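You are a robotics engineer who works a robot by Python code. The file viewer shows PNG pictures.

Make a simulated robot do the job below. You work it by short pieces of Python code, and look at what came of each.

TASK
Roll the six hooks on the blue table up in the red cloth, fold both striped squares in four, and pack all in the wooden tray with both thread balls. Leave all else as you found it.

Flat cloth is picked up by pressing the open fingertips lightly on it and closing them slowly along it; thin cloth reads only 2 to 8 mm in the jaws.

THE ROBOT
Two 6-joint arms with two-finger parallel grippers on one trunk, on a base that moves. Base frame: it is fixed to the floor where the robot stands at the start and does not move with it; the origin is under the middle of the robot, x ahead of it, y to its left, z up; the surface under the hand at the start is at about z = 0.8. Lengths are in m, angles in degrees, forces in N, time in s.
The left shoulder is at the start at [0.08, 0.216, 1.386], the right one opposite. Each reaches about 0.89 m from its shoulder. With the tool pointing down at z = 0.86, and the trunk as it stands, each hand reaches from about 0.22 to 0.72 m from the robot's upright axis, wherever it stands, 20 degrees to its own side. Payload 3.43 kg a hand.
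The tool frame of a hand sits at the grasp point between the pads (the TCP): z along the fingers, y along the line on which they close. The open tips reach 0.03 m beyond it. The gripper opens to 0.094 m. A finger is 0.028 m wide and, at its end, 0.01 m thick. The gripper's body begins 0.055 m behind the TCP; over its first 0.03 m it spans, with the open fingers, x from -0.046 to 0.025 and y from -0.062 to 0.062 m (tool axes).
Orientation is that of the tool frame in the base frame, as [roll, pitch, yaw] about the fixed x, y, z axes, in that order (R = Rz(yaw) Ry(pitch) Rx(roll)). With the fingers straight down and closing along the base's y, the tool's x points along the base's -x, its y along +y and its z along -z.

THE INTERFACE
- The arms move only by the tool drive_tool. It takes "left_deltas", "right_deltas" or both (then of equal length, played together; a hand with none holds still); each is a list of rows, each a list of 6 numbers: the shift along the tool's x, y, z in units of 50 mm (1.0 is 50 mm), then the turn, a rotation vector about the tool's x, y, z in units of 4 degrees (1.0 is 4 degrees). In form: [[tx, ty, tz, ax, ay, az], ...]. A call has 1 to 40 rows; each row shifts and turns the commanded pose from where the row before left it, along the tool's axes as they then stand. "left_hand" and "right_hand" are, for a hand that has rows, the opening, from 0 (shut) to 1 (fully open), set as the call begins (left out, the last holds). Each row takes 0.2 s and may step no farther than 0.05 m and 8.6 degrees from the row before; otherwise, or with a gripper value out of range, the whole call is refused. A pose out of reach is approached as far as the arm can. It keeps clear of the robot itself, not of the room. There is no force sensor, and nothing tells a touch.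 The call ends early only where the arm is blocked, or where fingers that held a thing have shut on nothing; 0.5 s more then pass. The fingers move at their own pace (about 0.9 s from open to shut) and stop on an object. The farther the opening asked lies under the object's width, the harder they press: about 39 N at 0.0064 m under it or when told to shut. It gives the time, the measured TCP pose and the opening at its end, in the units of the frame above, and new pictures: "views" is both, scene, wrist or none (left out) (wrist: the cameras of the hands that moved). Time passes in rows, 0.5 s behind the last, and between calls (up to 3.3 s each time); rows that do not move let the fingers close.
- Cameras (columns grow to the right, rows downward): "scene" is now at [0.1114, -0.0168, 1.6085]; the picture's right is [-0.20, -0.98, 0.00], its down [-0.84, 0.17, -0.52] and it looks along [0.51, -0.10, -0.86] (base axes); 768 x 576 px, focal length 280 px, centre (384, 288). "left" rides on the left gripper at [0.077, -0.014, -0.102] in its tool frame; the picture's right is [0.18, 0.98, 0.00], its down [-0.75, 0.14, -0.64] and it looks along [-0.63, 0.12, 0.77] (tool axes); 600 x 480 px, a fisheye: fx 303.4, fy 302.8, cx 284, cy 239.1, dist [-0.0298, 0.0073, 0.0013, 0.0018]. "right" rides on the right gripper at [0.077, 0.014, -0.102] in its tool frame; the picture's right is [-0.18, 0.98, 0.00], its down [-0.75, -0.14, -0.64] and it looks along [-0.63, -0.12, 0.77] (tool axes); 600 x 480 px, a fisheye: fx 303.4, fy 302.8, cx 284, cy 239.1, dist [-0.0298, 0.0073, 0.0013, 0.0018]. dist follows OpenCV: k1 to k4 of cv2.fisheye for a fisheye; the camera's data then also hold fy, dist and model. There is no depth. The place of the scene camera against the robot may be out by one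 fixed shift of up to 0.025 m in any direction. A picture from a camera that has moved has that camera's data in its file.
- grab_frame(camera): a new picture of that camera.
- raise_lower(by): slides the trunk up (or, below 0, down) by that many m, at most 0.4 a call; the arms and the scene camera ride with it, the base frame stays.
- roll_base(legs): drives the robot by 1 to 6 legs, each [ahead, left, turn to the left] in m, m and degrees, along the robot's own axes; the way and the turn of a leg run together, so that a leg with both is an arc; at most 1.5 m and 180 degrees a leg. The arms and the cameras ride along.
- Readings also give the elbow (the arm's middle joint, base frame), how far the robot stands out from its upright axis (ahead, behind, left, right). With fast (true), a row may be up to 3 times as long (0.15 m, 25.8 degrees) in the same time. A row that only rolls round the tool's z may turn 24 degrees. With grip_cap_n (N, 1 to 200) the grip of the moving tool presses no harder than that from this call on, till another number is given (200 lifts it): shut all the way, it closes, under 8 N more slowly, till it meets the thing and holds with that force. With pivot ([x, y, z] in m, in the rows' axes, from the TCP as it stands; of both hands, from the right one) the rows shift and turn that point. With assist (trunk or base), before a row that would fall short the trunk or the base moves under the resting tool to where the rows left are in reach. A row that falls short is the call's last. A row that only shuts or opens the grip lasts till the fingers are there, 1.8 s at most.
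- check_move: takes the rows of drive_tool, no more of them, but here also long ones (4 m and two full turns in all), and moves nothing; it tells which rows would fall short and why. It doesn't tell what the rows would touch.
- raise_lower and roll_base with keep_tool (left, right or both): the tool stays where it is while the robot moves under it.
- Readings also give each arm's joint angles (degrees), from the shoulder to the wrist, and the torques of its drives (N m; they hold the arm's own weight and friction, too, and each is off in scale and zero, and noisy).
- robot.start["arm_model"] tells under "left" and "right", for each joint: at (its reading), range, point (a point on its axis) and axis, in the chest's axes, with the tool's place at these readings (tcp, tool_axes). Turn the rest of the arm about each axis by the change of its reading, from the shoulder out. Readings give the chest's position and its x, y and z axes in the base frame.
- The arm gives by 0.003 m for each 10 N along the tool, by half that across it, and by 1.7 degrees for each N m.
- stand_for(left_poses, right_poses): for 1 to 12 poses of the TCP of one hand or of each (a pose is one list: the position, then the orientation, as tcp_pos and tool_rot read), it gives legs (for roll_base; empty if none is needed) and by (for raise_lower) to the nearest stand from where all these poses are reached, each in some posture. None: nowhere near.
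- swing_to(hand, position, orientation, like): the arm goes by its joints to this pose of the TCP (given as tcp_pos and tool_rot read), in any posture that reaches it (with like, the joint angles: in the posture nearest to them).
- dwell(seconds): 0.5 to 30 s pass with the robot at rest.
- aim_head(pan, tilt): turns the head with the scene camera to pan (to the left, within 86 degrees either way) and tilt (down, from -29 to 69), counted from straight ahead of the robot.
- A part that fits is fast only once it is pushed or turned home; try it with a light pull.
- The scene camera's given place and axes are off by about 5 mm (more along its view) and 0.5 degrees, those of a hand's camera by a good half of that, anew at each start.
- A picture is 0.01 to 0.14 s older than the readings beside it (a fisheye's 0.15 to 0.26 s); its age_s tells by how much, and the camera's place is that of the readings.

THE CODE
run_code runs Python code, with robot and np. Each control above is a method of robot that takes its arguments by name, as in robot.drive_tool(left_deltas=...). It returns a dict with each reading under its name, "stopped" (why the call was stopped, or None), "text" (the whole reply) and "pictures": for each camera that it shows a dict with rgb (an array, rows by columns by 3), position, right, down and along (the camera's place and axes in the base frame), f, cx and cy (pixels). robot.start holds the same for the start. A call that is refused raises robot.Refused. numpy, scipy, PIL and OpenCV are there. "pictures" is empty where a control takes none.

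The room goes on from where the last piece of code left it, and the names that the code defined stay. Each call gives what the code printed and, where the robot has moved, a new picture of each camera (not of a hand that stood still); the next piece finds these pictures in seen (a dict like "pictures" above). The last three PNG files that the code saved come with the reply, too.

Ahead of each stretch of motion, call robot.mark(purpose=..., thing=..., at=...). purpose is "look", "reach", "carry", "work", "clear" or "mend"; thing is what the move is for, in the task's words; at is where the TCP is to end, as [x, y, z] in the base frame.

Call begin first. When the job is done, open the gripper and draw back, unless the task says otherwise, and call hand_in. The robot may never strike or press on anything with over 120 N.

Request:
begin()

```text
The code runs in /workdir/runs/start0.
t: 0.0
left_tcp_pos: [0.4972, 0.2337, 0.9323]
left_tool_rot: [-180.0, 0.0, -180.0]
left_grip_width: 0.0941
left_joint angles: [2.5, 12.2, 0.0, 102.2, 0.0, -114.5, -2.5]
left_joint torques: [-0.1, 15.17, 0.34, 10.12, -0.03, 0.03, 0.0]
left_elbow: [0.193, 0.221, 1.04]
right_tcp_pos: [0.593, -0.1971, 0.9327]
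right_tool_rot: [180.0, -0.1, 180.0]
right_grip_width: 0.0941
right_joint angles: [-2.1, 27.2, 0.0, 79.7, 0.0, -107.0, 2.1]
right_joint torques: [-1.08, 11.48, 0.92, 4.95, 0.14, 0.11, -0.01]
right_elbow: [0.279, -0.208, 1.081]
trunk travel left (down, up): [-0.718, 0.122]
robot x, y, heading: [-0.0015, -0.0007, -0.2]
stands out: [0.64, 0.33, 0.3, 0.3]
chest position: [0.0004, -0.0, 1.386]
chest axes: [[1.0, 0.0, -0.0003], [0.0, 1.0, 0.0], [0.0003, 0.0, 1.0]]
head pan, tilt: [-11.7, 58.9]
at 0 s; pictures: scene, right, left
```

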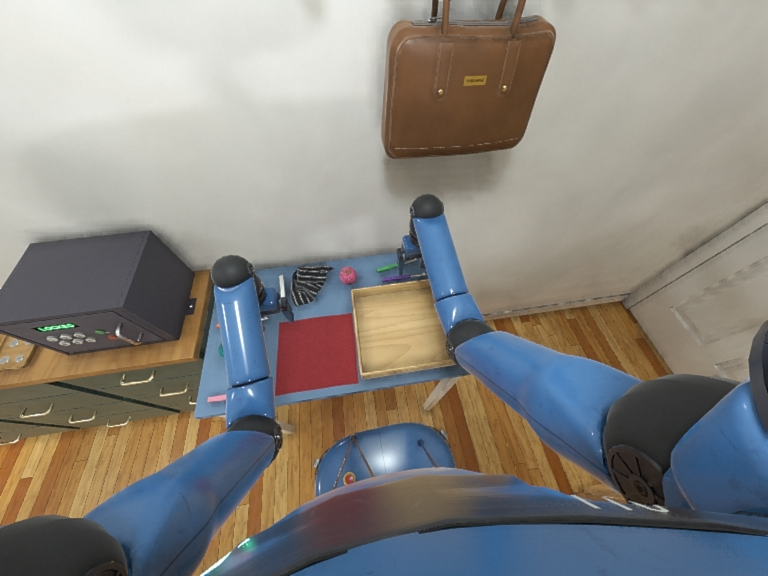

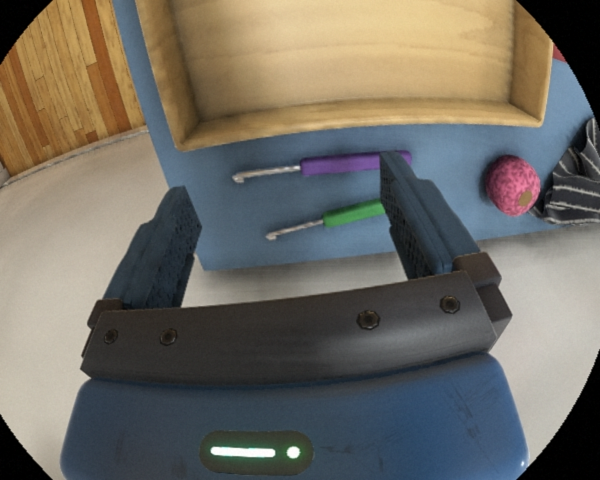

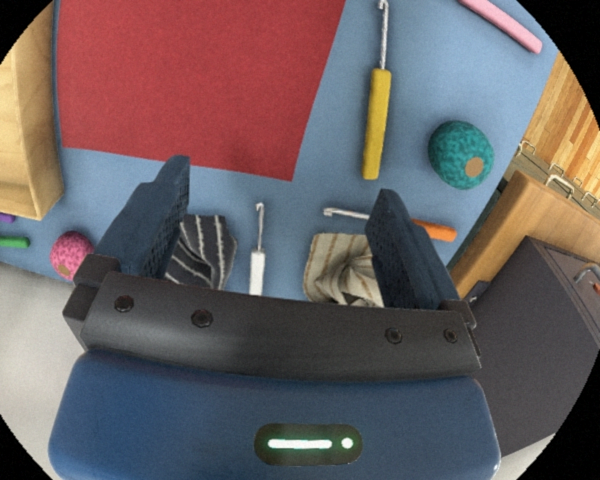

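```python
import numpy as np, cv2, json
from PIL import Image
s=robot.start
for k,v in s.items():
    if k not in('pictures',): print(k, v if k!='text' else '')
for k,p in s['pictures'].items():
    print(k,{a:b for a,b in p.items() if a!='rgb'})
def crop(p,box,sc,name):
    im=Image.fromarray(p['rgb'] if isinstance(p,dict) else p).crop(box)
    im=im.resize((int(im.width*sc),int(im.height*sc)),Image.LANCZOS); im.save(name)
crop(s['pictures']['scene'],(170,220,500,440),4,'a.png')
crop(s['pictures']['left'],(0,0,600,480),2,'b.png')
crop(s['pictures']['right'],(0,0,600,480),2,'c.png')
```

```text
stopped None
text 
t 0.0
left_tcp_pos [0.4972, 0.2337, 0.9323]
left_tool_rot [-180.0, 0.0, -180.0]
left_grip_width 0.0941
left_joint angles [2.5, 12.2, 0.0, 102.2, 0.0, -114.5, -2.5]
left_joint torques [-0.1, 15.17, 0.34, 10.12, -0.03, 0.03, 0.0]
left_elbow [0.193, 0.221, 1.04]
right_tcp_pos [0.593, -0.1971, 0.9327]
right_tool_rot [180.0, -0.1, 180.0]
right_grip_width 0.0941
right_joint angles [-2.1, 27.2, 0.0, 79.7, 0.0, -107.0, 2.1]
right_joint torques [-1.08, 11.48, 0.92, 4.95, 0.14, 0.11, -0.01]
right_elbow [0.279, -0.208, 1.081]
trunk travel left (down, up) [-0.718, 0.122]
robot x, y, heading [-0.0015, -0.0007, -0.2]
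stands out [0.64, 0.33, 0.3, 0.3]
chest position [0.0004, -0.0, 1.386]
chest axes [[1.0, 0.0, -0.0003], [0.0, 1.0, 0.0], [0.0003, 0.0, 1.0]]
head pan, tilt [-11.7, 58.9]
arm_model {'left': {'at': [2.47, 12.25, 0.0, 102.2, -0.02, -114.48, -2.48], 'range': [[-107.0, 107.0], [-66.0, 124.0], [0.0, 0.0], [2.0, 147.0], [-164.0, 164.0], [-115.0, 115.0], [-172.0, 172.0]], 'point': [[0.0796, 0.2156, 0.1021], [0.0796, 0.2156, 0.0002], [0.1027, 0.2166, -0.106], [0.1927, 0.2205, -0.3461], [0.3004, 0.2252, -0.3377], [0.4968, 0.2336, -0.2482], [0.4968, 0.2337, -0.3182]], 'axis': [[-0.0003, 0.0, 1.0], [0.0431, -0.9991, 0.0], [0.0, 0.0, 0.0], [0.0431, -0.9991, 0.0], [-0.9094, -0.0393, -0.4142], [0.0433, -0.9991, -0.0003], [0.0003, -0.0003, 1.0]], 'slides': [False, False, False, False, False, False, False], 'tcp': [0.4967, 0.2337, -0.4532], 'tool_axes': [[-1.0, -0.0001, 0.0003], [-0.0001, 1.0, 0.0003], [-0.0003, 0.0003, -1.0]]}, 'right': {'at': [-2.07, 27.24, 0.0, 79.71, 0.01, -107.02, 2.07], 'range': [[-107.0, 107.0], [-66.0, 124.0], [0.0, 0.0], [2.0, 147.0], [-164.0, 164.0], [-115.0, 115.0], [-172.0, 172.0]], 'point': [[0.0796, -0.2156, 0.1021], [0.0796, -0.2156, 0.0002], [0.1294, -0.2138, -0.0964], [0.2784, -0.2085, -0.305], [0.3863, -0.2046, -0.3108], [0.5927, -0.1971, -0.2478], [0.5927, -0.1971, -0.3178]], 'axis': [[0.0003, 0.0, -1.0], [0.0361, -0.9993, 0.0], [0.0, 0.0, 0.0], [0.0361, -0.9993, 0.0], [0.9559, 0.0345, 0.2918], [0.0361, -0.9993, -0.0001], [-0.001, 0.0001, -1.0]], 'slides': [False, False, False, False, False, False, False], 'tcp': [0.5925, -0.1971, -0.4528], 'tool_axes': [[-1.0, 0.0001, 0.001], [0.0001, 1.0, 0.0001], [-0.001, 0.0001, -1.0]]}}
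scene {'position': array([ 0.1114, -0.0168,  1.6085]), 'right': array([-2.027e-01, -9.792e-01,  1.000e-04]), 'down': array([-0.8386,  0.1736, -0.5163]), 'along': array([ 0.5056, -0.1047, -0.8564]), 'f': 280.2, 'cx': 384.0, 'cy': 288.0, 'age_s': 0.042}
right {'position': array([ 0.5156, -0.1827,  1.0354]), 'right': array([1.847e-01, 9.828e-01, 5.000e-04]), 'down': array([ 0.754 , -0.1421,  0.6413]), 'along': array([ 0.6303, -0.1181, -0.7673]), 'f': 303.4, 'cx': 284.0, 'cy': 239.1, 'fy': 302.8, 'dist': array([-0.0298,  0.0073,  0.0013,  0.0018]), 'model': 'fisheye', 'age_s': 0.203}
left {'position': array([0.42  , 0.2196, 1.0342]), 'right': array([-1.835e-01,  9.830e-01,  8.000e-04]), 'down': array([0.7538, 0.1402, 0.642 ]), 'along': array([ 0.6309,  0.1184, -0.7668]), 'f': 303.4, 'cx': 284.0, 'cy': 239.1, 'fy': 302.8, 'dist': array([-0.0298,  0.0073,  0.0013,  0.0018]), 'model': 'fisheye', 'age_s': 0.227}
at 0 s; pictures: a.png, b.png, c.png
```

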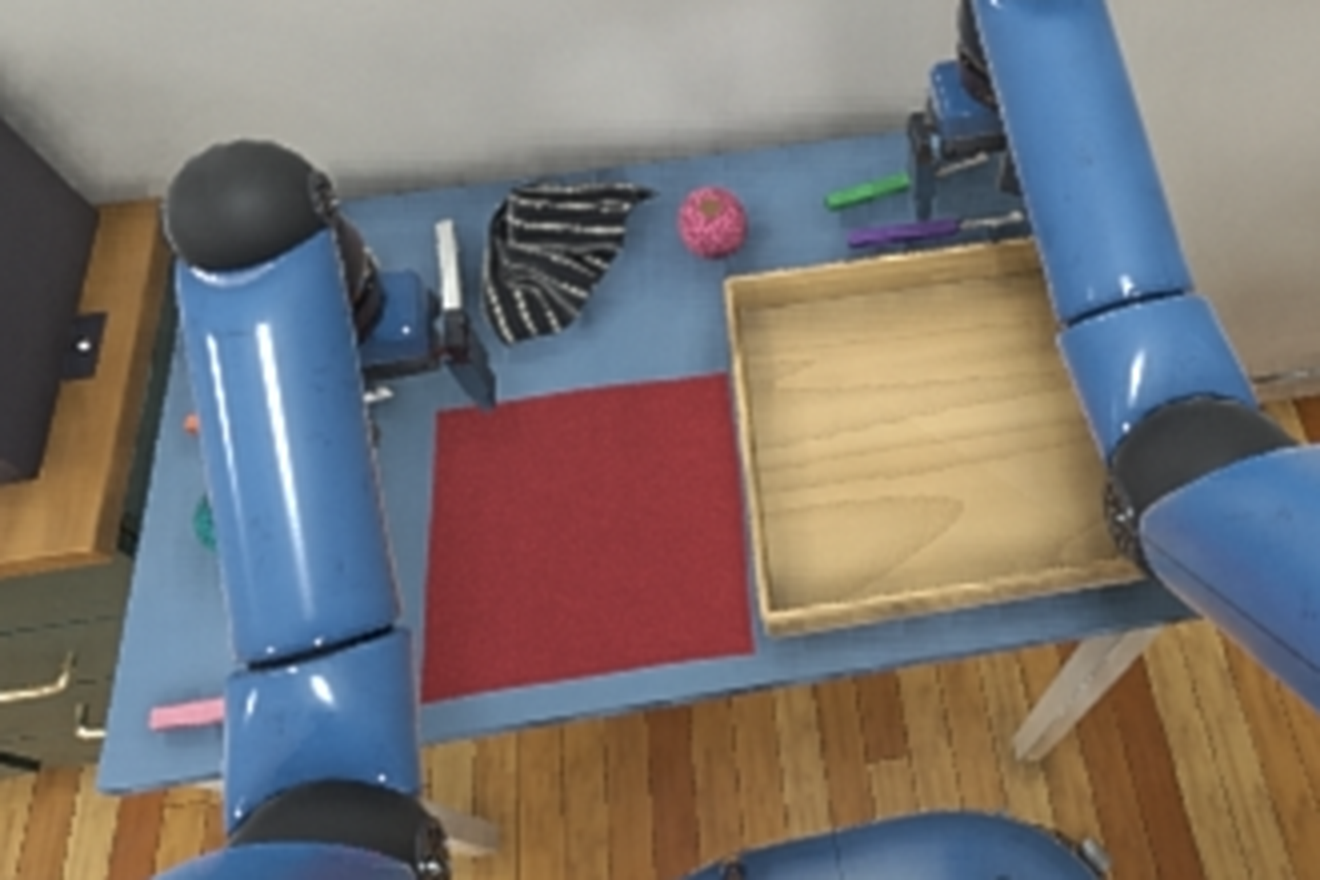

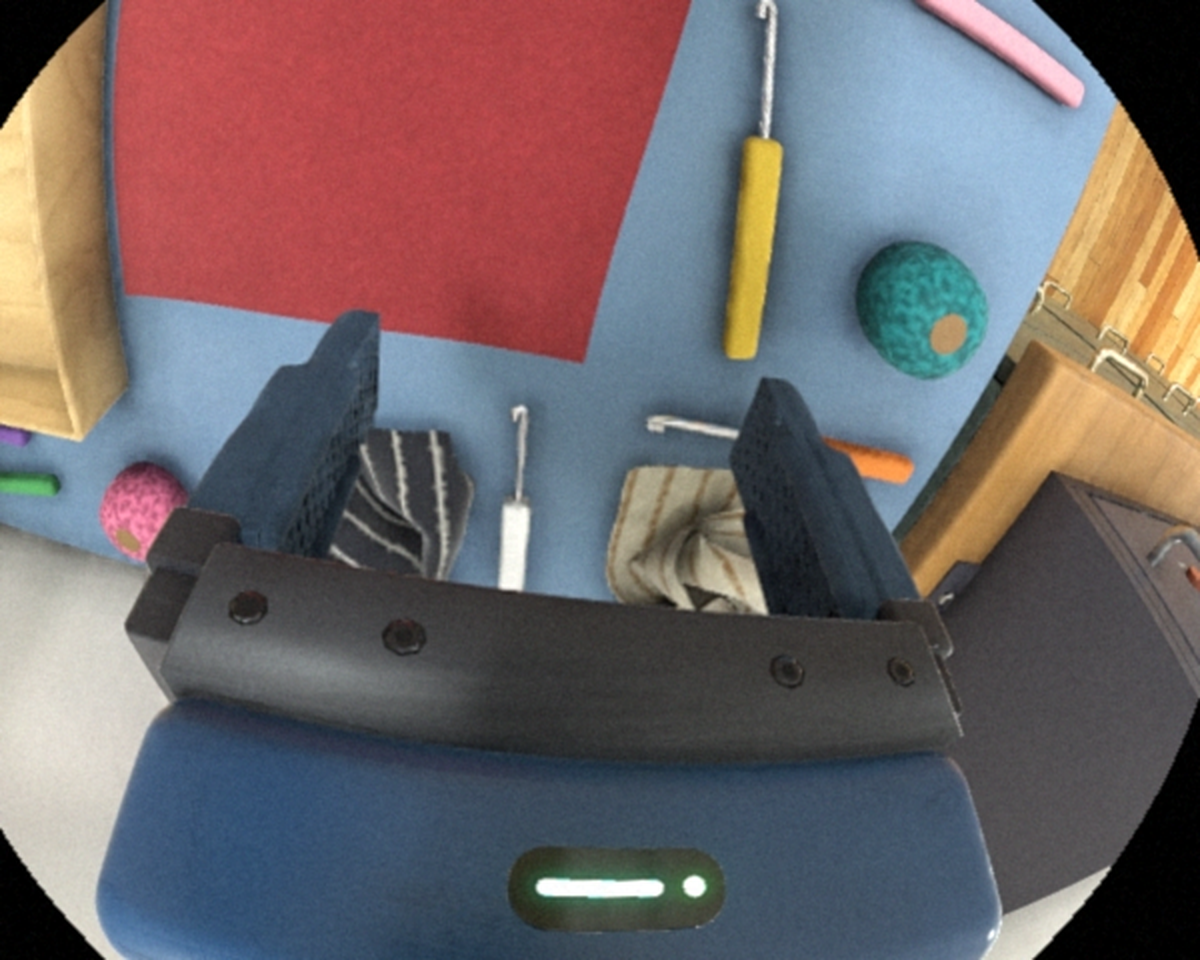

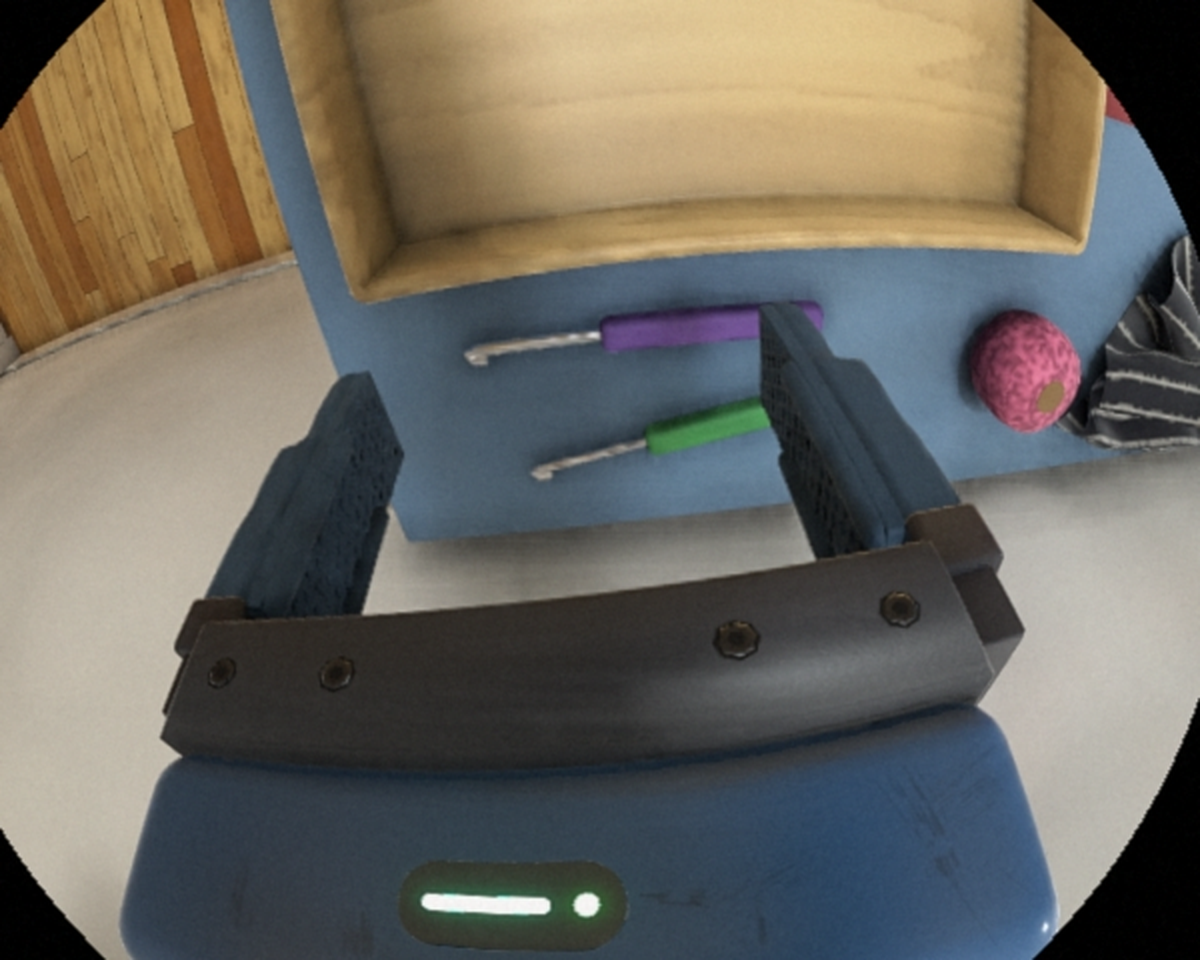

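```python
from scipy.spatial.transform import Rotation as Rot, Slerp
from PIL import ImageDraw
def axes(p): return np.array([p['right'],p['down'],p['along']],float)
def ray(p,uv):
    uv=np.array(uv,float)
    if p.get('model')=='fisheye':
        K=np.array([[p['f'],0,p['cx']],[0,p['fy'],p['cy']],[0,0,1]])
        xd=(uv[0]-p['cx'])/p['f']; yd=(uv[1]-p['cy'])/p['fy']; td=np.hypot(xd,yd); k=p['dist']; t=td
        for i in range(20): t=td/(1+k[0]*t**2+k[1]*t**4+k[2]*t**6+k[3]*t**8)
        d=np.array([np.sin(t)*xd/max(td,1e-9),np.sin(t)*yd/max(td,1e-9),np.cos(t)])
    else:
        d=np.array([(uv[0]-p['cx'])/p['f'],(uv[1]-p['cy'])/p['f'],1])
    d=d@axes(p); return d/np.linalg.norm(d)
def proj(p,X):
    X=np.array(X,float); c=(X-p['position'])@axes(p).T
    if p.get('model')=='fisheye':
        r=np.hypot(c[...,0],c[...,1]); t=np.arctan2(r,c[...,2]); k=p['dist']
        td=t*(1+k[0]*t**2+k[1]*t**4+k[2]*t**6+k[3]*t**8)
        return np.stack([p['cx']+p['f']*td*c[...,0]/np.maximum(r,1e-9),p['cy']+p['fy']*td*c[...,1]/np.maximum(r,1e-9)],-1)
    return np.stack([p['cx']+p['f']*c[...,0]/c[...,2],p['cy']+p['f']*c[...,1]/c[...,2]],-1)
def hit(p,uv,z):
    d=ray(p,uv); o=np.array(p['position']); return o+d*(z-o[2])/d[2]
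def tri(*obs):
    A=np.zeros((3,3));b=np.zeros(3)
    for p,uv in obs:
        d=ray(p,uv);M=np.eye(3)-np.outer(d,d);A+=M;b+=M@p['position']
    X=np.linalg.solve(A,b)
    return X,[float(np.linalg.norm(np.cross(ray(p,uv),X-p['position']))) for p,uv in obs]
def ortho(p,z=0.8,xr=(0.25,0.8),yr=(-0.4,0.55),res=0.00075,name=None,grid=0.05,pts=()):
    xs=np.arange(xr[1],xr[0],-res); ys=np.arange(yr[1],yr[0],-res)
    X=np.stack([*np.meshgrid(xs,ys,indexing='ij'),np.full((len(xs),len(ys)),z)],-1)
    uv=proj(p,X).astype(np.float32)
    im=cv2.remap(p['rgb'],uv[...,0],uv[...,1],cv2.INTER_CUBIC)
    im=Image.fromarray(im); d=ImageDraw.Draw(im,'RGBA')
    if grid:
        for x in np.arange(np.ceil(xr[0]/grid)*grid,xr[1],grid):
            r=(xr[1]-x)/res; d.line([(0,r),(im.width,r)],fill=(255,255,0,70)); d.text((2,r-10),'%.2f'%x,fill=(255,255,0,255))
        for y in np.arange(np.ceil(yr[0]/grid)*grid,yr[1],grid):
            c=(yr[1]-y)/res; d.line([(c,0),(c,im.height)],fill=(255,255,0,70)); d.text((c+2,2),'%.2f'%y,fill=(255,255,0,255))
    for q in pts:
        r=(xr[1]-q[0])/res;c=(yr[1]-q[1])/res; d.ellipse([c-3,r-3,c+3,r+3],outline=(0,255,255,255))
    if name: im.save(name)
    return im
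P0=s['pictures']; S,L,R=P0['scene'],P0['left'],P0['right']
def sc(u,v): return (170+u/4-0.375,220+v/4-0.375)
def h2(u,v): return (u/2-.25,v/2-.25)
print('cloth far-left',tri((S,sc(437,411)),(L,h2(585,362))))
print('cloth far-right',tri((S,sc(727,373)),(L,h2(125,294))))
print('pink ball',tri((S,sc(713,222)),(L,h2(147,512)),(R,h2(1025,371))), tri((L,h2(147,512)),(R,h2(1025,371))))
print('tray corner',tri((S,sc(725,277)),(L,h2(82,438)),(R,h2(1085,252))),tri((L,h2(82,438)),(R,h2(1085,252))))
print('purple end',tri((S,sc(849,238)),(L,h2(28,436)),(R,h2(822,315))),tri((L,h2(28,436)),(R,h2(822,315))))
print('pink end',tri((S,sc(150,718)),(L,h2(1080,96))))
ortho(S,name='a.png');ortho(L,name='b.png');ortho(R,name='c.png')
```

```text
cloth far-left (array([0.58497964, 0.26121578, 0.7128121 ]), [0.00654114826556091, 0.006541148265560757])
cloth far-right (array([0.5361819 , 0.00585821, 0.78203415]), [0.007343777570778032, 0.007343777570777969])
pink ball (array([0.6573475 , 0.00772675, 0.82508491]), [0.014040509912577184, 0.008761573978145634, 0.00712919098785304]) (array([0.66102381, 0.01624664, 0.82610098]), [0.00026858041976950906, 0.00026858041976953015])
tray corner (array([0.58458131, 0.00410648, 0.85173351]), [0.012819629155947504, 0.007795487783363298, 0.007642095024214476]) (array([0.58698024, 0.01341654, 0.85316698]), [0.0003423589825187952, 0.00034235898251875035])
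purple end (array([ 0.63020871, -0.1023509 ,  0.80636272]), [0.015160659555175034, 0.008008509877246286, 0.008977311023213475]) (array([ 0.63281761, -0.09326096,  0.80851379]), [0.0008620476356239194, 0.0008620476356240581])
pink end (array([0.34387178, 0.43140283, 0.80435842]), [0.007043736185685402, 0.007043736185685578])
at 0 s; pictures: a.png, b.png, c.png
```

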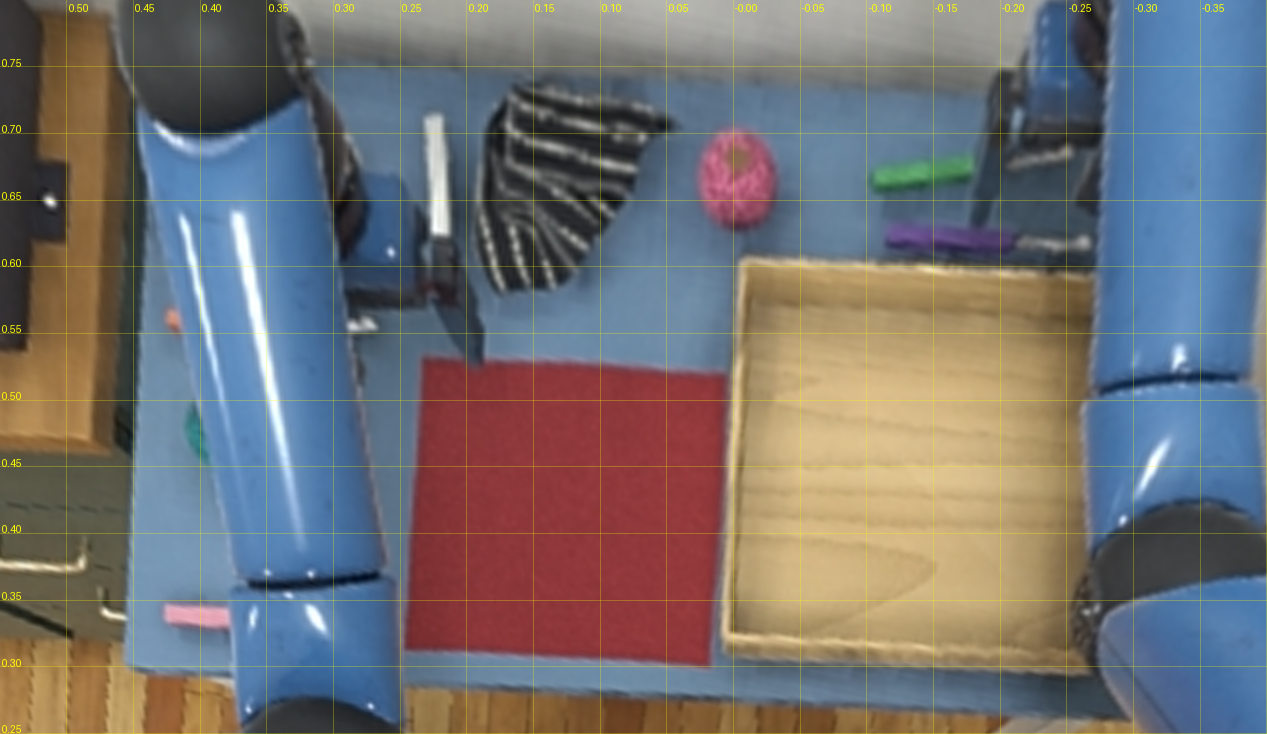

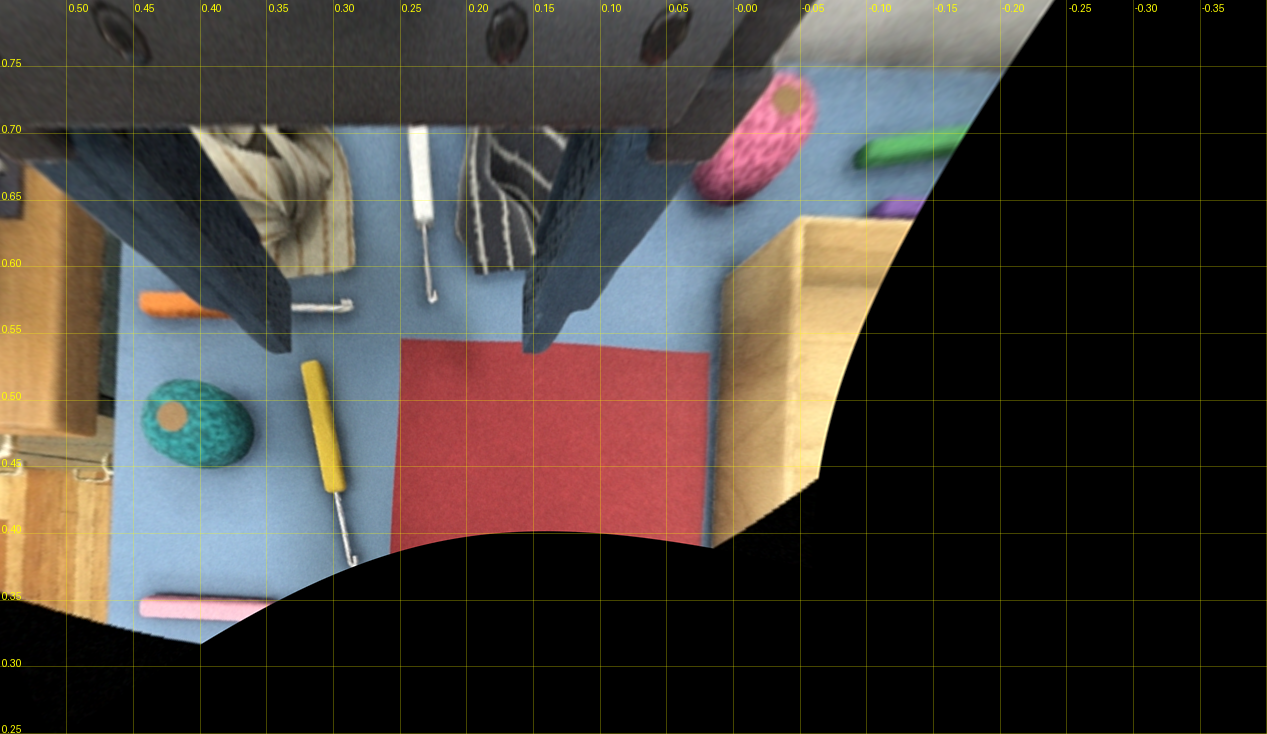

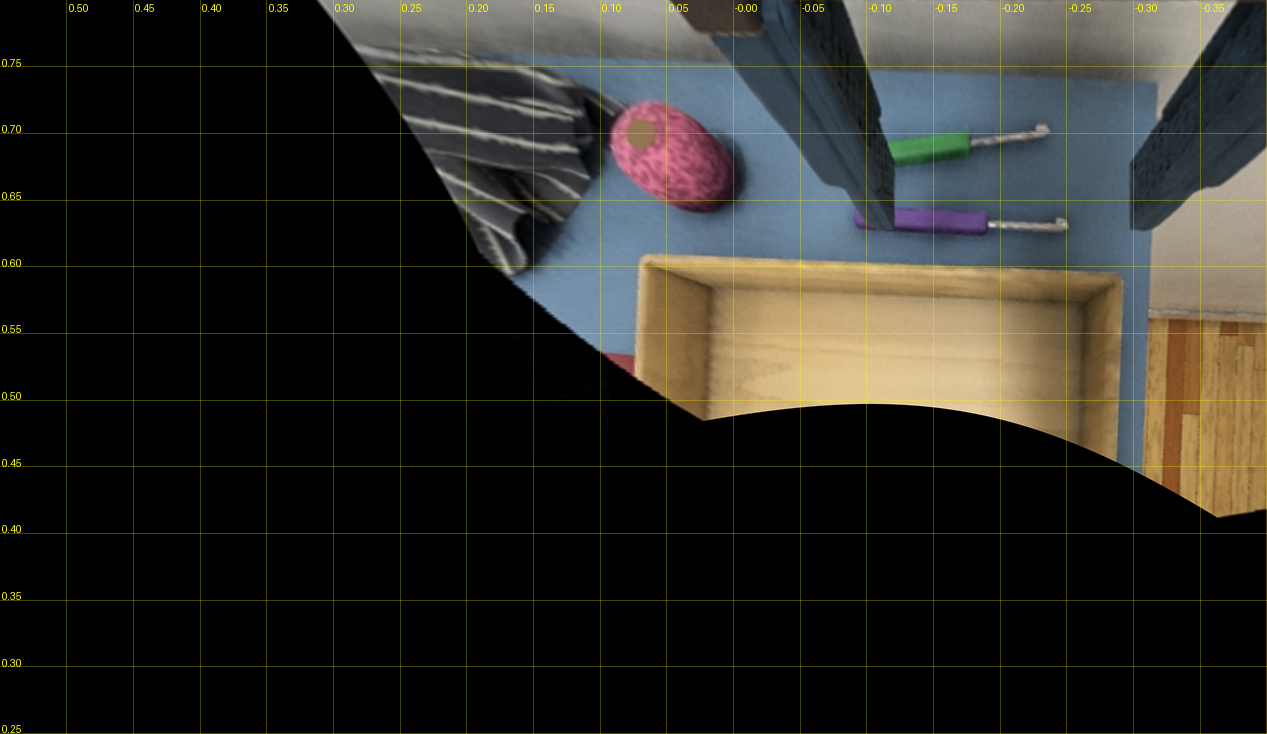

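```python
from scipy.optimize import least_squares
AM=s['arm_model']
state={'last':s}
def fk(hand,q,chest=None,pts=False):
    m=AM[hand]; Rm=np.eye(3); t=np.zeros(3); P=[]
    for i in range(7):
        a=np.array(m['axis'][i]); p=np.array(m['point'][i]); P.append(Rm@p+t)
        if np.linalg.norm(a)<.5: continue
        Ri=Rot.from_rotvec(a/np.linalg.norm(a)*np.radians(q[i]-m['at'][i])).as_matrix()
        t=Rm@(p-Ri@p)+t; Rm=Rm@Ri
    ch=np.array(state['last']['chest position']) if chest is None else np.array(chest)
    pos=Rm@np.array(m['tcp'])+t+ch; Ro=Rm@np.array(m['tool_axes']).T
    return (pos,Ro,np.array(P)+ch) if pts else (pos,Ro)
IDX=[0,1,3,4,5,6]
def ik(hand,pos,Ro,q0=None,chest=None):
    q0=np.array(state['last'][hand+'_joint angles'] if q0 is None else q0,float)
    rg=np.array(AM[hand]['range'])[IDX]
    def f(x):
        q=np.zeros(7);q[IDX]=x;p,R_=fk(hand,q,chest)
        return np.r_[(p-pos)*1000,Rot.from_matrix(R_@Ro.T).as_rotvec()*200]
    r=least_squares(f,np.clip(q0[IDX],rg[:,0]+.01,rg[:,1]-.01),bounds=(rg[:,0],rg[:,1]))
    q=np.zeros(7);q[IDX]=r.x
    return q,np.linalg.norm(r.fun)
R0=np.diag([-1.,1,-1])
def ori(yaw=0,tx=0,ty=0):
    # yaw about z; then tx>0 leans the hand's body toward +x, ty>0 toward +y
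    v=np.radians([-ty,tx,0.])
    return Rot.from_rotvec(v).as_matrix()@Rot.from_euler('z',yaw,degrees=True).as_matrix()@R0
def tcp_for(tip,Ro): return np.array(tip,float)-Ro[:,2]*0.03
for dz in (0,0.1):
  ch=[0,0,1.386+dz]; print('trunk',dz)
  for hand,y in(('left',0.22),('right',0.06)):
    for x in (0.33,0.42,0.52,0.62,0.72):
        ok=[]
        for tx in range(-70,71,10):
            Ro=ori(0,tx); q,e=ik(hand,tcp_for([x,y,0.803],Ro),Ro,chest=ch)
            if e<1: ok.append(tx)
        zz=[]
        for z in np.arange(0.8,1.15,0.02):
            Ro=ori(0,0); q,e=ik(hand,tcp_for([x,y,z],Ro),Ro,chest=ch)
            if e<1: zz.append(round(z,2))
        print(hand,x,(min(ok),max(ok)) if ok else None,(min(zz),max(zz)) if zz else None)
```

```text
trunk 0
left 0.33 (-70, 10) (np.float64(0.8), np.float64(0.88))
left 0.42 (-70, 20) (np.float64(0.8), np.float64(0.88))
left 0.52 (-70, 30) (np.float64(0.8), np.float64(0.9))
left 0.62 (-70, 10) (np.float64(0.8), np.float64(0.96))
left 0.72 (-70, -20) (np.float64(0.92), np.float64(1.1))
right 0.33 (-70, 50) (np.float64(0.8), np.float64(0.88))
right 0.42 (-70, 30) (np.float64(0.8), np.float64(0.9))
right 0.52 (-70, 10) (np.float64(0.8), np.float64(0.96))
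right 0.62 (-70, -10) (np.float64(0.84), np.float64(1.04))
right 0.72 None None
trunk 0.1
left 0.33 (-70, 50) (np.float64(0.8), np.float64(0.98))
left 0.42 (-70, 30) (np.float64(0.8), np.float64(0.98))
left 0.52 (-70, 10) (np.float64(0.8), np.float64(1.0))
left 0.62 (-70, -10) (np.float64(0.84), np.float64(1.06))
left 0.72 None (np.float64(1.02), np.float64(1.14))
right 0.33 (-70, 30) (np.float64(0.8), np.float64(0.98))
right 0.42 (-70, 20) (np.float64(0.8), np.float64(1.0))
right 0.52 (-60, -10) (np.float64(0.82), np.float64(1.06))
right 0.62 None (np.float64(0.94), np.float64(1.14))
right 0.72 None None
at 0 s; pictures: none, as the robot has not moved
```

```python
crop(S,(240,370,500,510),5,'a.png')
# scene camera shift from points triangulated with the hand cameras
def calib(obs,Sx):
    def f(x):
        p=dict(Sx);p['position']=Sx['position']+x
        return np.concatenate([proj(p,X)-np.array(uv) for X,uv in obs]+[x*30])
    r=least_squares(f,np.zeros(3)); return r.x,r.fun
obs=[([0.661,0.0162,0.826],sc(713,222)),([0.587,0.0134,0.853],sc(725,277)),([0.6328,-0.0933,0.8085],sc(849,238)),
 (hit(L,h2(585,362),0.802),sc(437,411)),(hit(L,h2(125,294),0.802),sc(727,373)),(hit(L,h2(1080,96),0.808),sc(150,718)),(hit(L,h2(912,468),0.808),sc(184,425)),
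 (hit(R,h2(468,355),0.806),sc(1022,216)),(hit(R,h2(648,440),0.808),sc(909,183))]
dS,res=calib(obs,S);print(dS,np.round(res,2))
def fixS(p):
    p=dict(p);p['position']=np.array(p['position'])+dS;return p
S1=fixS(S)
print('right leg foot',hit(S1,(427,408),0),'left leg foot',hit(S1,(292,432),0))
for z in(0.2,0.3,0.4): print(z,[np.round(hit(S1,uv,z)[:2],3) for uv in [(385,425),(340,440),(318,465),(315,495),(430,428),(450,450)]])
print(robot.stand_for(left_poses=[[0.345,0.39,0.83,180,0,-90],[0.68,0.35,0.83,180,0,180],[0.33,0.24,0.83,180,0,180]],right_poses=[[0.69,-0.14,0.83,180,0,90],[0.68,0.14,0.83,180,0,180],[0.33,0.05,0.83,180,0,180]]))
```

```text
[0.01137944 0.01583405 0.00287603] [-1.31  0.13 -1.24  0.63 -1.7   0.31 -0.47 -0.05  0.16 -1.11  1.18  1.03
  0.67  1.06 -0.98 -0.2   3.51 -2.29  0.34  0.48  0.09]
right leg foot [ 0.29528269 -0.27108376  0.        ] left leg foot [0.3255813  0.43862487 0.        ]
0.2 [array([ 0.244, -0.031]), array([0.225, 0.177]), array([0.151, 0.28 ]), array([0.05 , 0.301]), array([ 0.19 , -0.227]), array([ 0.09 , -0.288])]
0.3 [array([ 0.235, -0.029]), array([0.218, 0.164]), array([0.149, 0.26 ]), array([0.055, 0.279]), array([ 0.186, -0.211]), array([ 0.092, -0.268])]
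0.4 [array([ 0.226, -0.026]), array([0.211, 0.152]), array([0.147, 0.24 ]), array([0.06 , 0.258]), array([ 0.181, -0.195]), array([ 0.094, -0.247])]
{'stopped': None, 'text': 'legs: [[0.075, 0.15, 0.0]]\nby: -0.1', 'legs': [[0.075, 0.15, 0.0]], 'by': -0.1, 'pictures': {}}
at 0 s; pictures: scene, a.png
```

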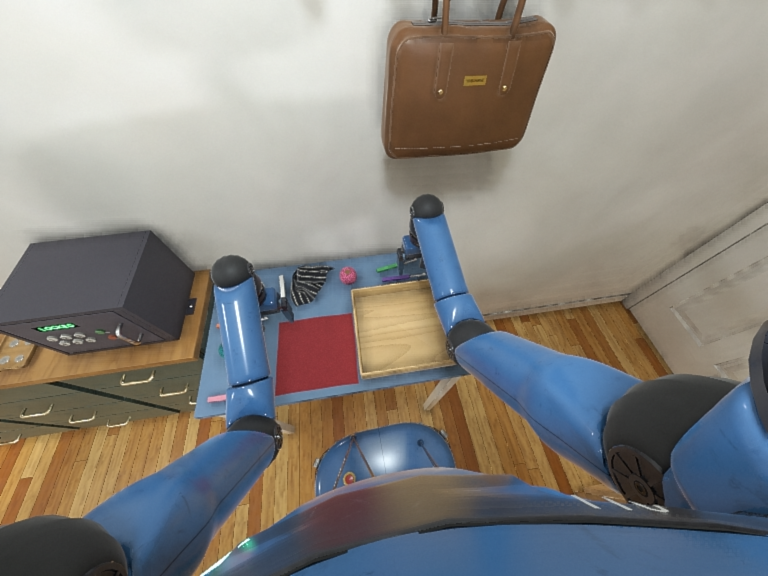

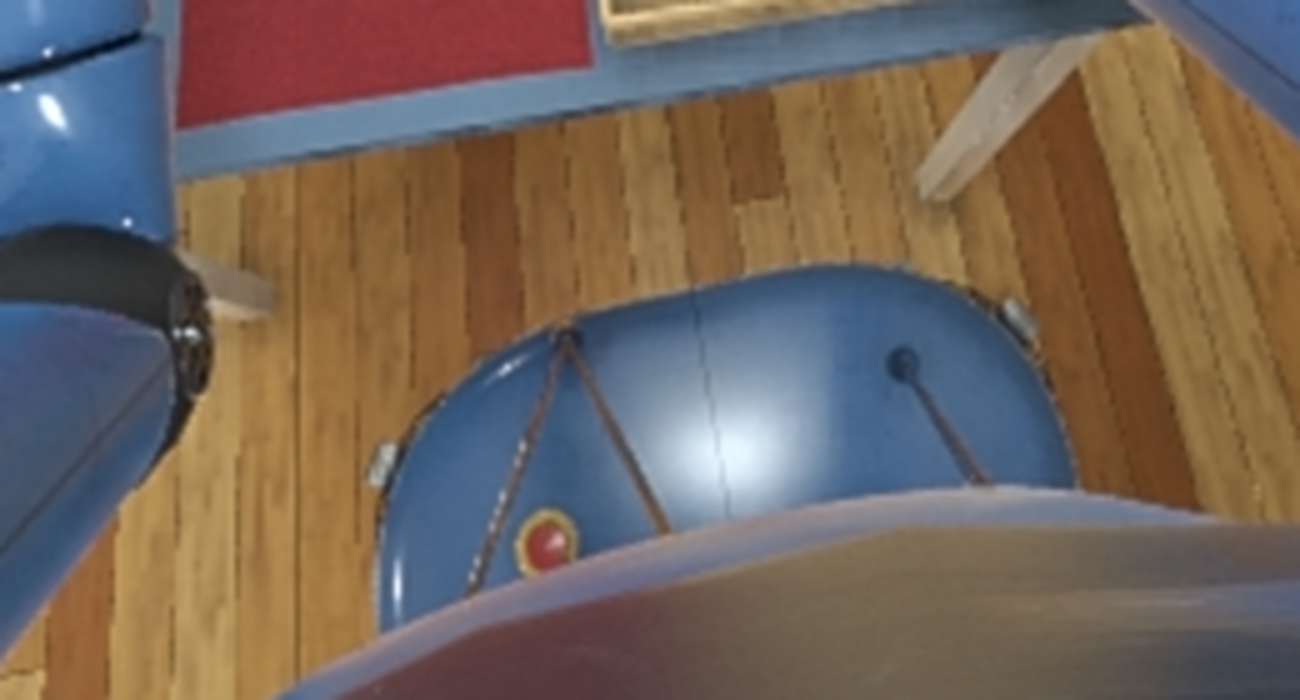

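```python
def span(hand,x,y,ch,yaw=0):
    ok=[]
    for tx in range(-60,61,10):
        Ro=ori(yaw,tx); q,e=ik(hand,tcp_for([x,y,0.803],Ro),Ro,chest=ch)
        if e<1: ok.append(tx)
    zz=[]
    for z in np.arange(0.8,1.15,0.02):
        Ro=ori(yaw,0); q,e=ik(hand,tcp_for([x,y,z],Ro),Ro,chest=ch)
        if e<1: zz.append(float(round(z,2)))
    return (min(ok),max(ok)) if ok else None,(min(zz),max(zz)) if zz else None
for ch in ([0.05,0.13,1.386],[0.07,0.13,1.386]):
    print(ch)
    for hand,x,y,yaw in [('left',.33,.24,0),('right',.33,.05,0),('left',.345,.39,90),('left',.43,.15,90),('right',.43,.15,-90),('right',.54,.05,0),('right',.69,-.14,-90),('right',.635,-.14,-90),('left',.68,.235,0),('left',.72,.35,0),('right',.71,.05,0),('right',.6,.2,0),('right',.4,-.18,0)]:
        print(hand,x,y,span(hand,x,y,ch,yaw))
```

```text
[0.05, 0.13, 1.386]
left 0.33 0.24 ((-60, 10), (0.8, 0.88))
right 0.33 0.05 ((-60, 20), (0.8, 0.88))
left 0.345 0.39 ((-60, 10), (0.8, 0.88))
left 0.43 0.15 ((-50, 50), (0.8, 0.88))
right 0.43 0.15 ((-50, 40), (0.8, 0.88))
right 0.54 0.05 ((-60, 30), (0.8, 0.9))
right 0.69 -0.14 ((-60, 0), (0.8, 0.98))
right 0.635 -0.14 ((-60, 10), (0.8, 0.94))
left 0.68 0.235 ((-60, 0), (0.8, 0.98))
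left 0.72 0.35 ((-60, -10), (0.82, 1.02))
right 0.71 0.05 ((-60, -10), (0.82, 1.02))
right 0.6 0.2 ((-60, 10), (0.8, 0.98))
right 0.4 -0.18 ((-60, 10), (0.8, 0.88))
[0.07, 0.13, 1.386]
left 0.33 0.24 ((-60, 20), (0.8, 0.9))
right 0.33 0.05 ((-60, 20), (0.8, 0.88))
left 0.345 0.39 ((-60, 10), (0.8, 0.9))
left 0.43 0.15 ((-50, 20), (0.8, 0.88))
right 0.43 0.15 ((-50, 50), (0.8, 0.88))
right 0.54 0.05 ((-60, 30), (0.8, 0.9))
right 0.69 -0.14 ((-60, 10), (0.8, 0.96))
right 0.635 -0.14 ((-60, 20), (0.8, 0.92))
left 0.68 0.235 ((-60, 10), (0.8, 0.96))
left 0.72 0.35 ((-60, 0), (0.8, 1.0))
right 0.71 0.05 ((-60, 0), (0.8, 1.0))
right 0.6 0.2 ((-60, 10), (0.8, 0.96))
right 0.4 -0.18 ((-60, 10), (0.8, 0.88))
at 0 s; pictures: none, as the robot has not moved
```

```python
robot.mark(purpose="reach",thing="hooks and red cloth on the blue table",at=[0.557,0.364,0.932])
r=robot.roll_base(legs=[[0.06,0.13,0]],keep_tool='right')
state['last']=r
print(r['text'])
```

```text
t: 3.6
left_tcp_pos: [0.5564, 0.3631, 0.9322]
left_tool_rot: [179.9, 0.0, -180.0]
left_grip_width: 0.0941
left_joint angles: [2.5, 12.3, 0.0, 102.1, 0.0, -114.4, -2.5]
left_joint torques: [-0.12, 15.12, 0.31, 10.37, -0.05, 0.03, 0.0]
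left_elbow: [0.252, 0.35, 1.04]
right_tcp_pos: [0.5924, -0.1979, 0.9324]
right_tool_rot: [179.9, -0.1, 180.0]
right_grip_width: 0.0941
right_joint angles: [13.8, 19.8, 0.0, 91.4, 0.0, -111.2, -13.8]
right_joint torques: [-2.16, 9.02, 1.25, 4.22, 0.05, 0.0, -0.03]
right_elbow: [0.292, -0.123, 1.058]
trunk travel left (down, up): [-0.718, 0.122]
robot x, y, heading: [0.0583, 0.1314, -0.1]
stands out: [0.58, 0.39, 0.36, 0.39]
chest position: [0.0592, 0.1291, 1.386]
chest axes: [[1.0, 0.0, 0.0], [0.0, 1.0, 0.0007], [0.0, -0.0007, 1.0]]
head pan, tilt: [-11.7, 58.9]
at 4 s; pictures: scene, left
```

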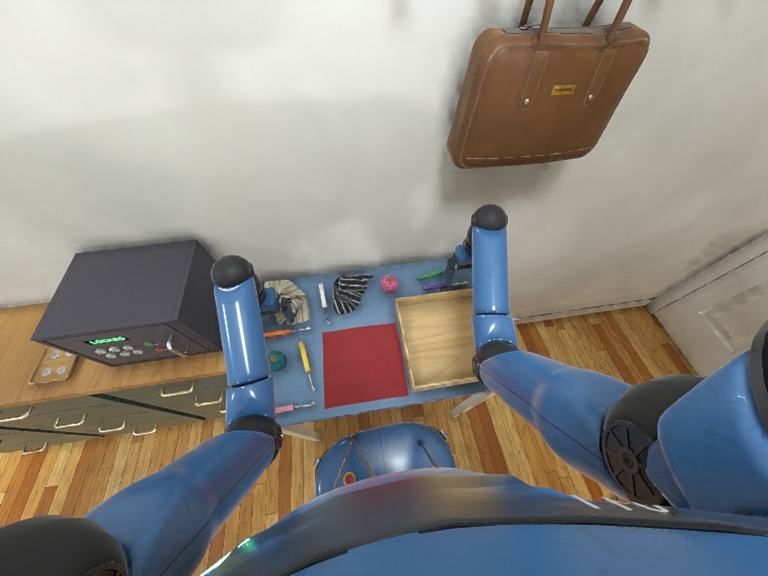

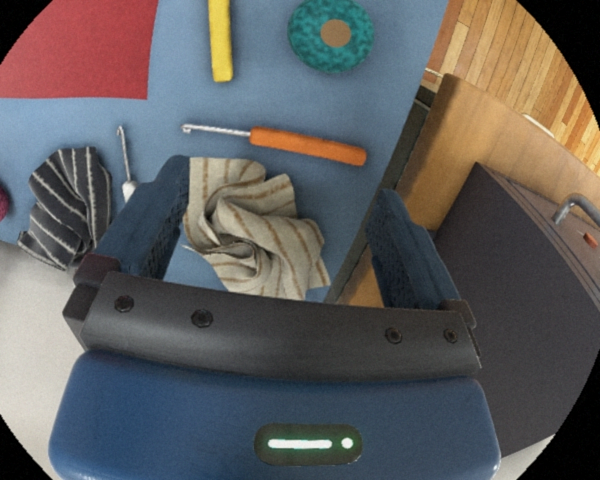

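```python
L2=seen['left']; S2=fixS(seen['scene'])
crop(L2,(0,0,400,320),3,'a.png'); crop(S2,(240,245,500,425),5,'b.png')
print('cloth corner',tri((L,h2(585,362)),(L2,(146.5,99.5))))
print('bag label',tri((S1,(475,80)),(S2,(563,90))),'rivet',tri((S1,(440,91)),(S2,(526,102))),'bag corner',tri((S1,(390,157)),(S2,(462,167))))
print('safe top front',tri((S1,(30,243)),(S2,(77,253))),tri((S1,(150,231)),(S2,(197,240))), tri((S1,(123,307)),(S2,(178,318))))
print('safe bottom corner',tri((L,h2(1055,473)),(L2,(477,162))),'cabinet corner',tri((L,h2(1033,342)),(L2,(445,73))))
ortho(L2,name='c.png',xr=(0.42,0.8),yr=(0,0.5),res=0.0004)
```

```text
cloth corner (array([0.54371276, 0.24971159, 0.80497193]), [0.0007268208912740374, 0.0007268208912738842])
bag label (array([ 0.62379653, -0.26112112,  1.38757275]), [0.0006200464692759771, 0.0006200464692756916]) rivet (array([ 0.62326346, -0.20139551,  1.37608003]), [0.0010771475824272946, 0.0010771475824269208]) bag corner (array([ 0.61984368, -0.11605359,  1.26920137]), [2.77975436843372e-05, 2.779754368428691e-05])
safe top front (array([0.77033841, 0.79725684, 1.05227071]), [0.0002036510380911278, 0.00020365103809083442]) (array([0.76791621, 0.51616941, 1.03798935]), [8.597286762204393e-06, 8.597286762267404e-06]) (array([0.54045602, 0.53315949, 1.02988198]), [0.0016846223034119314, 0.0016846223034117514])
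safe bottom corner (array([0.53357867, 0.52697402, 0.82881006]), [0.00032641976257962113, 0.0003264197625796465]) cabinet corner (array([0.4744883 , 0.48221167, 0.79897775]), [9.798426605865195e-05, 9.79842660587299e-05])
at 4 s; pictures: a.png, b.png, c.png
```

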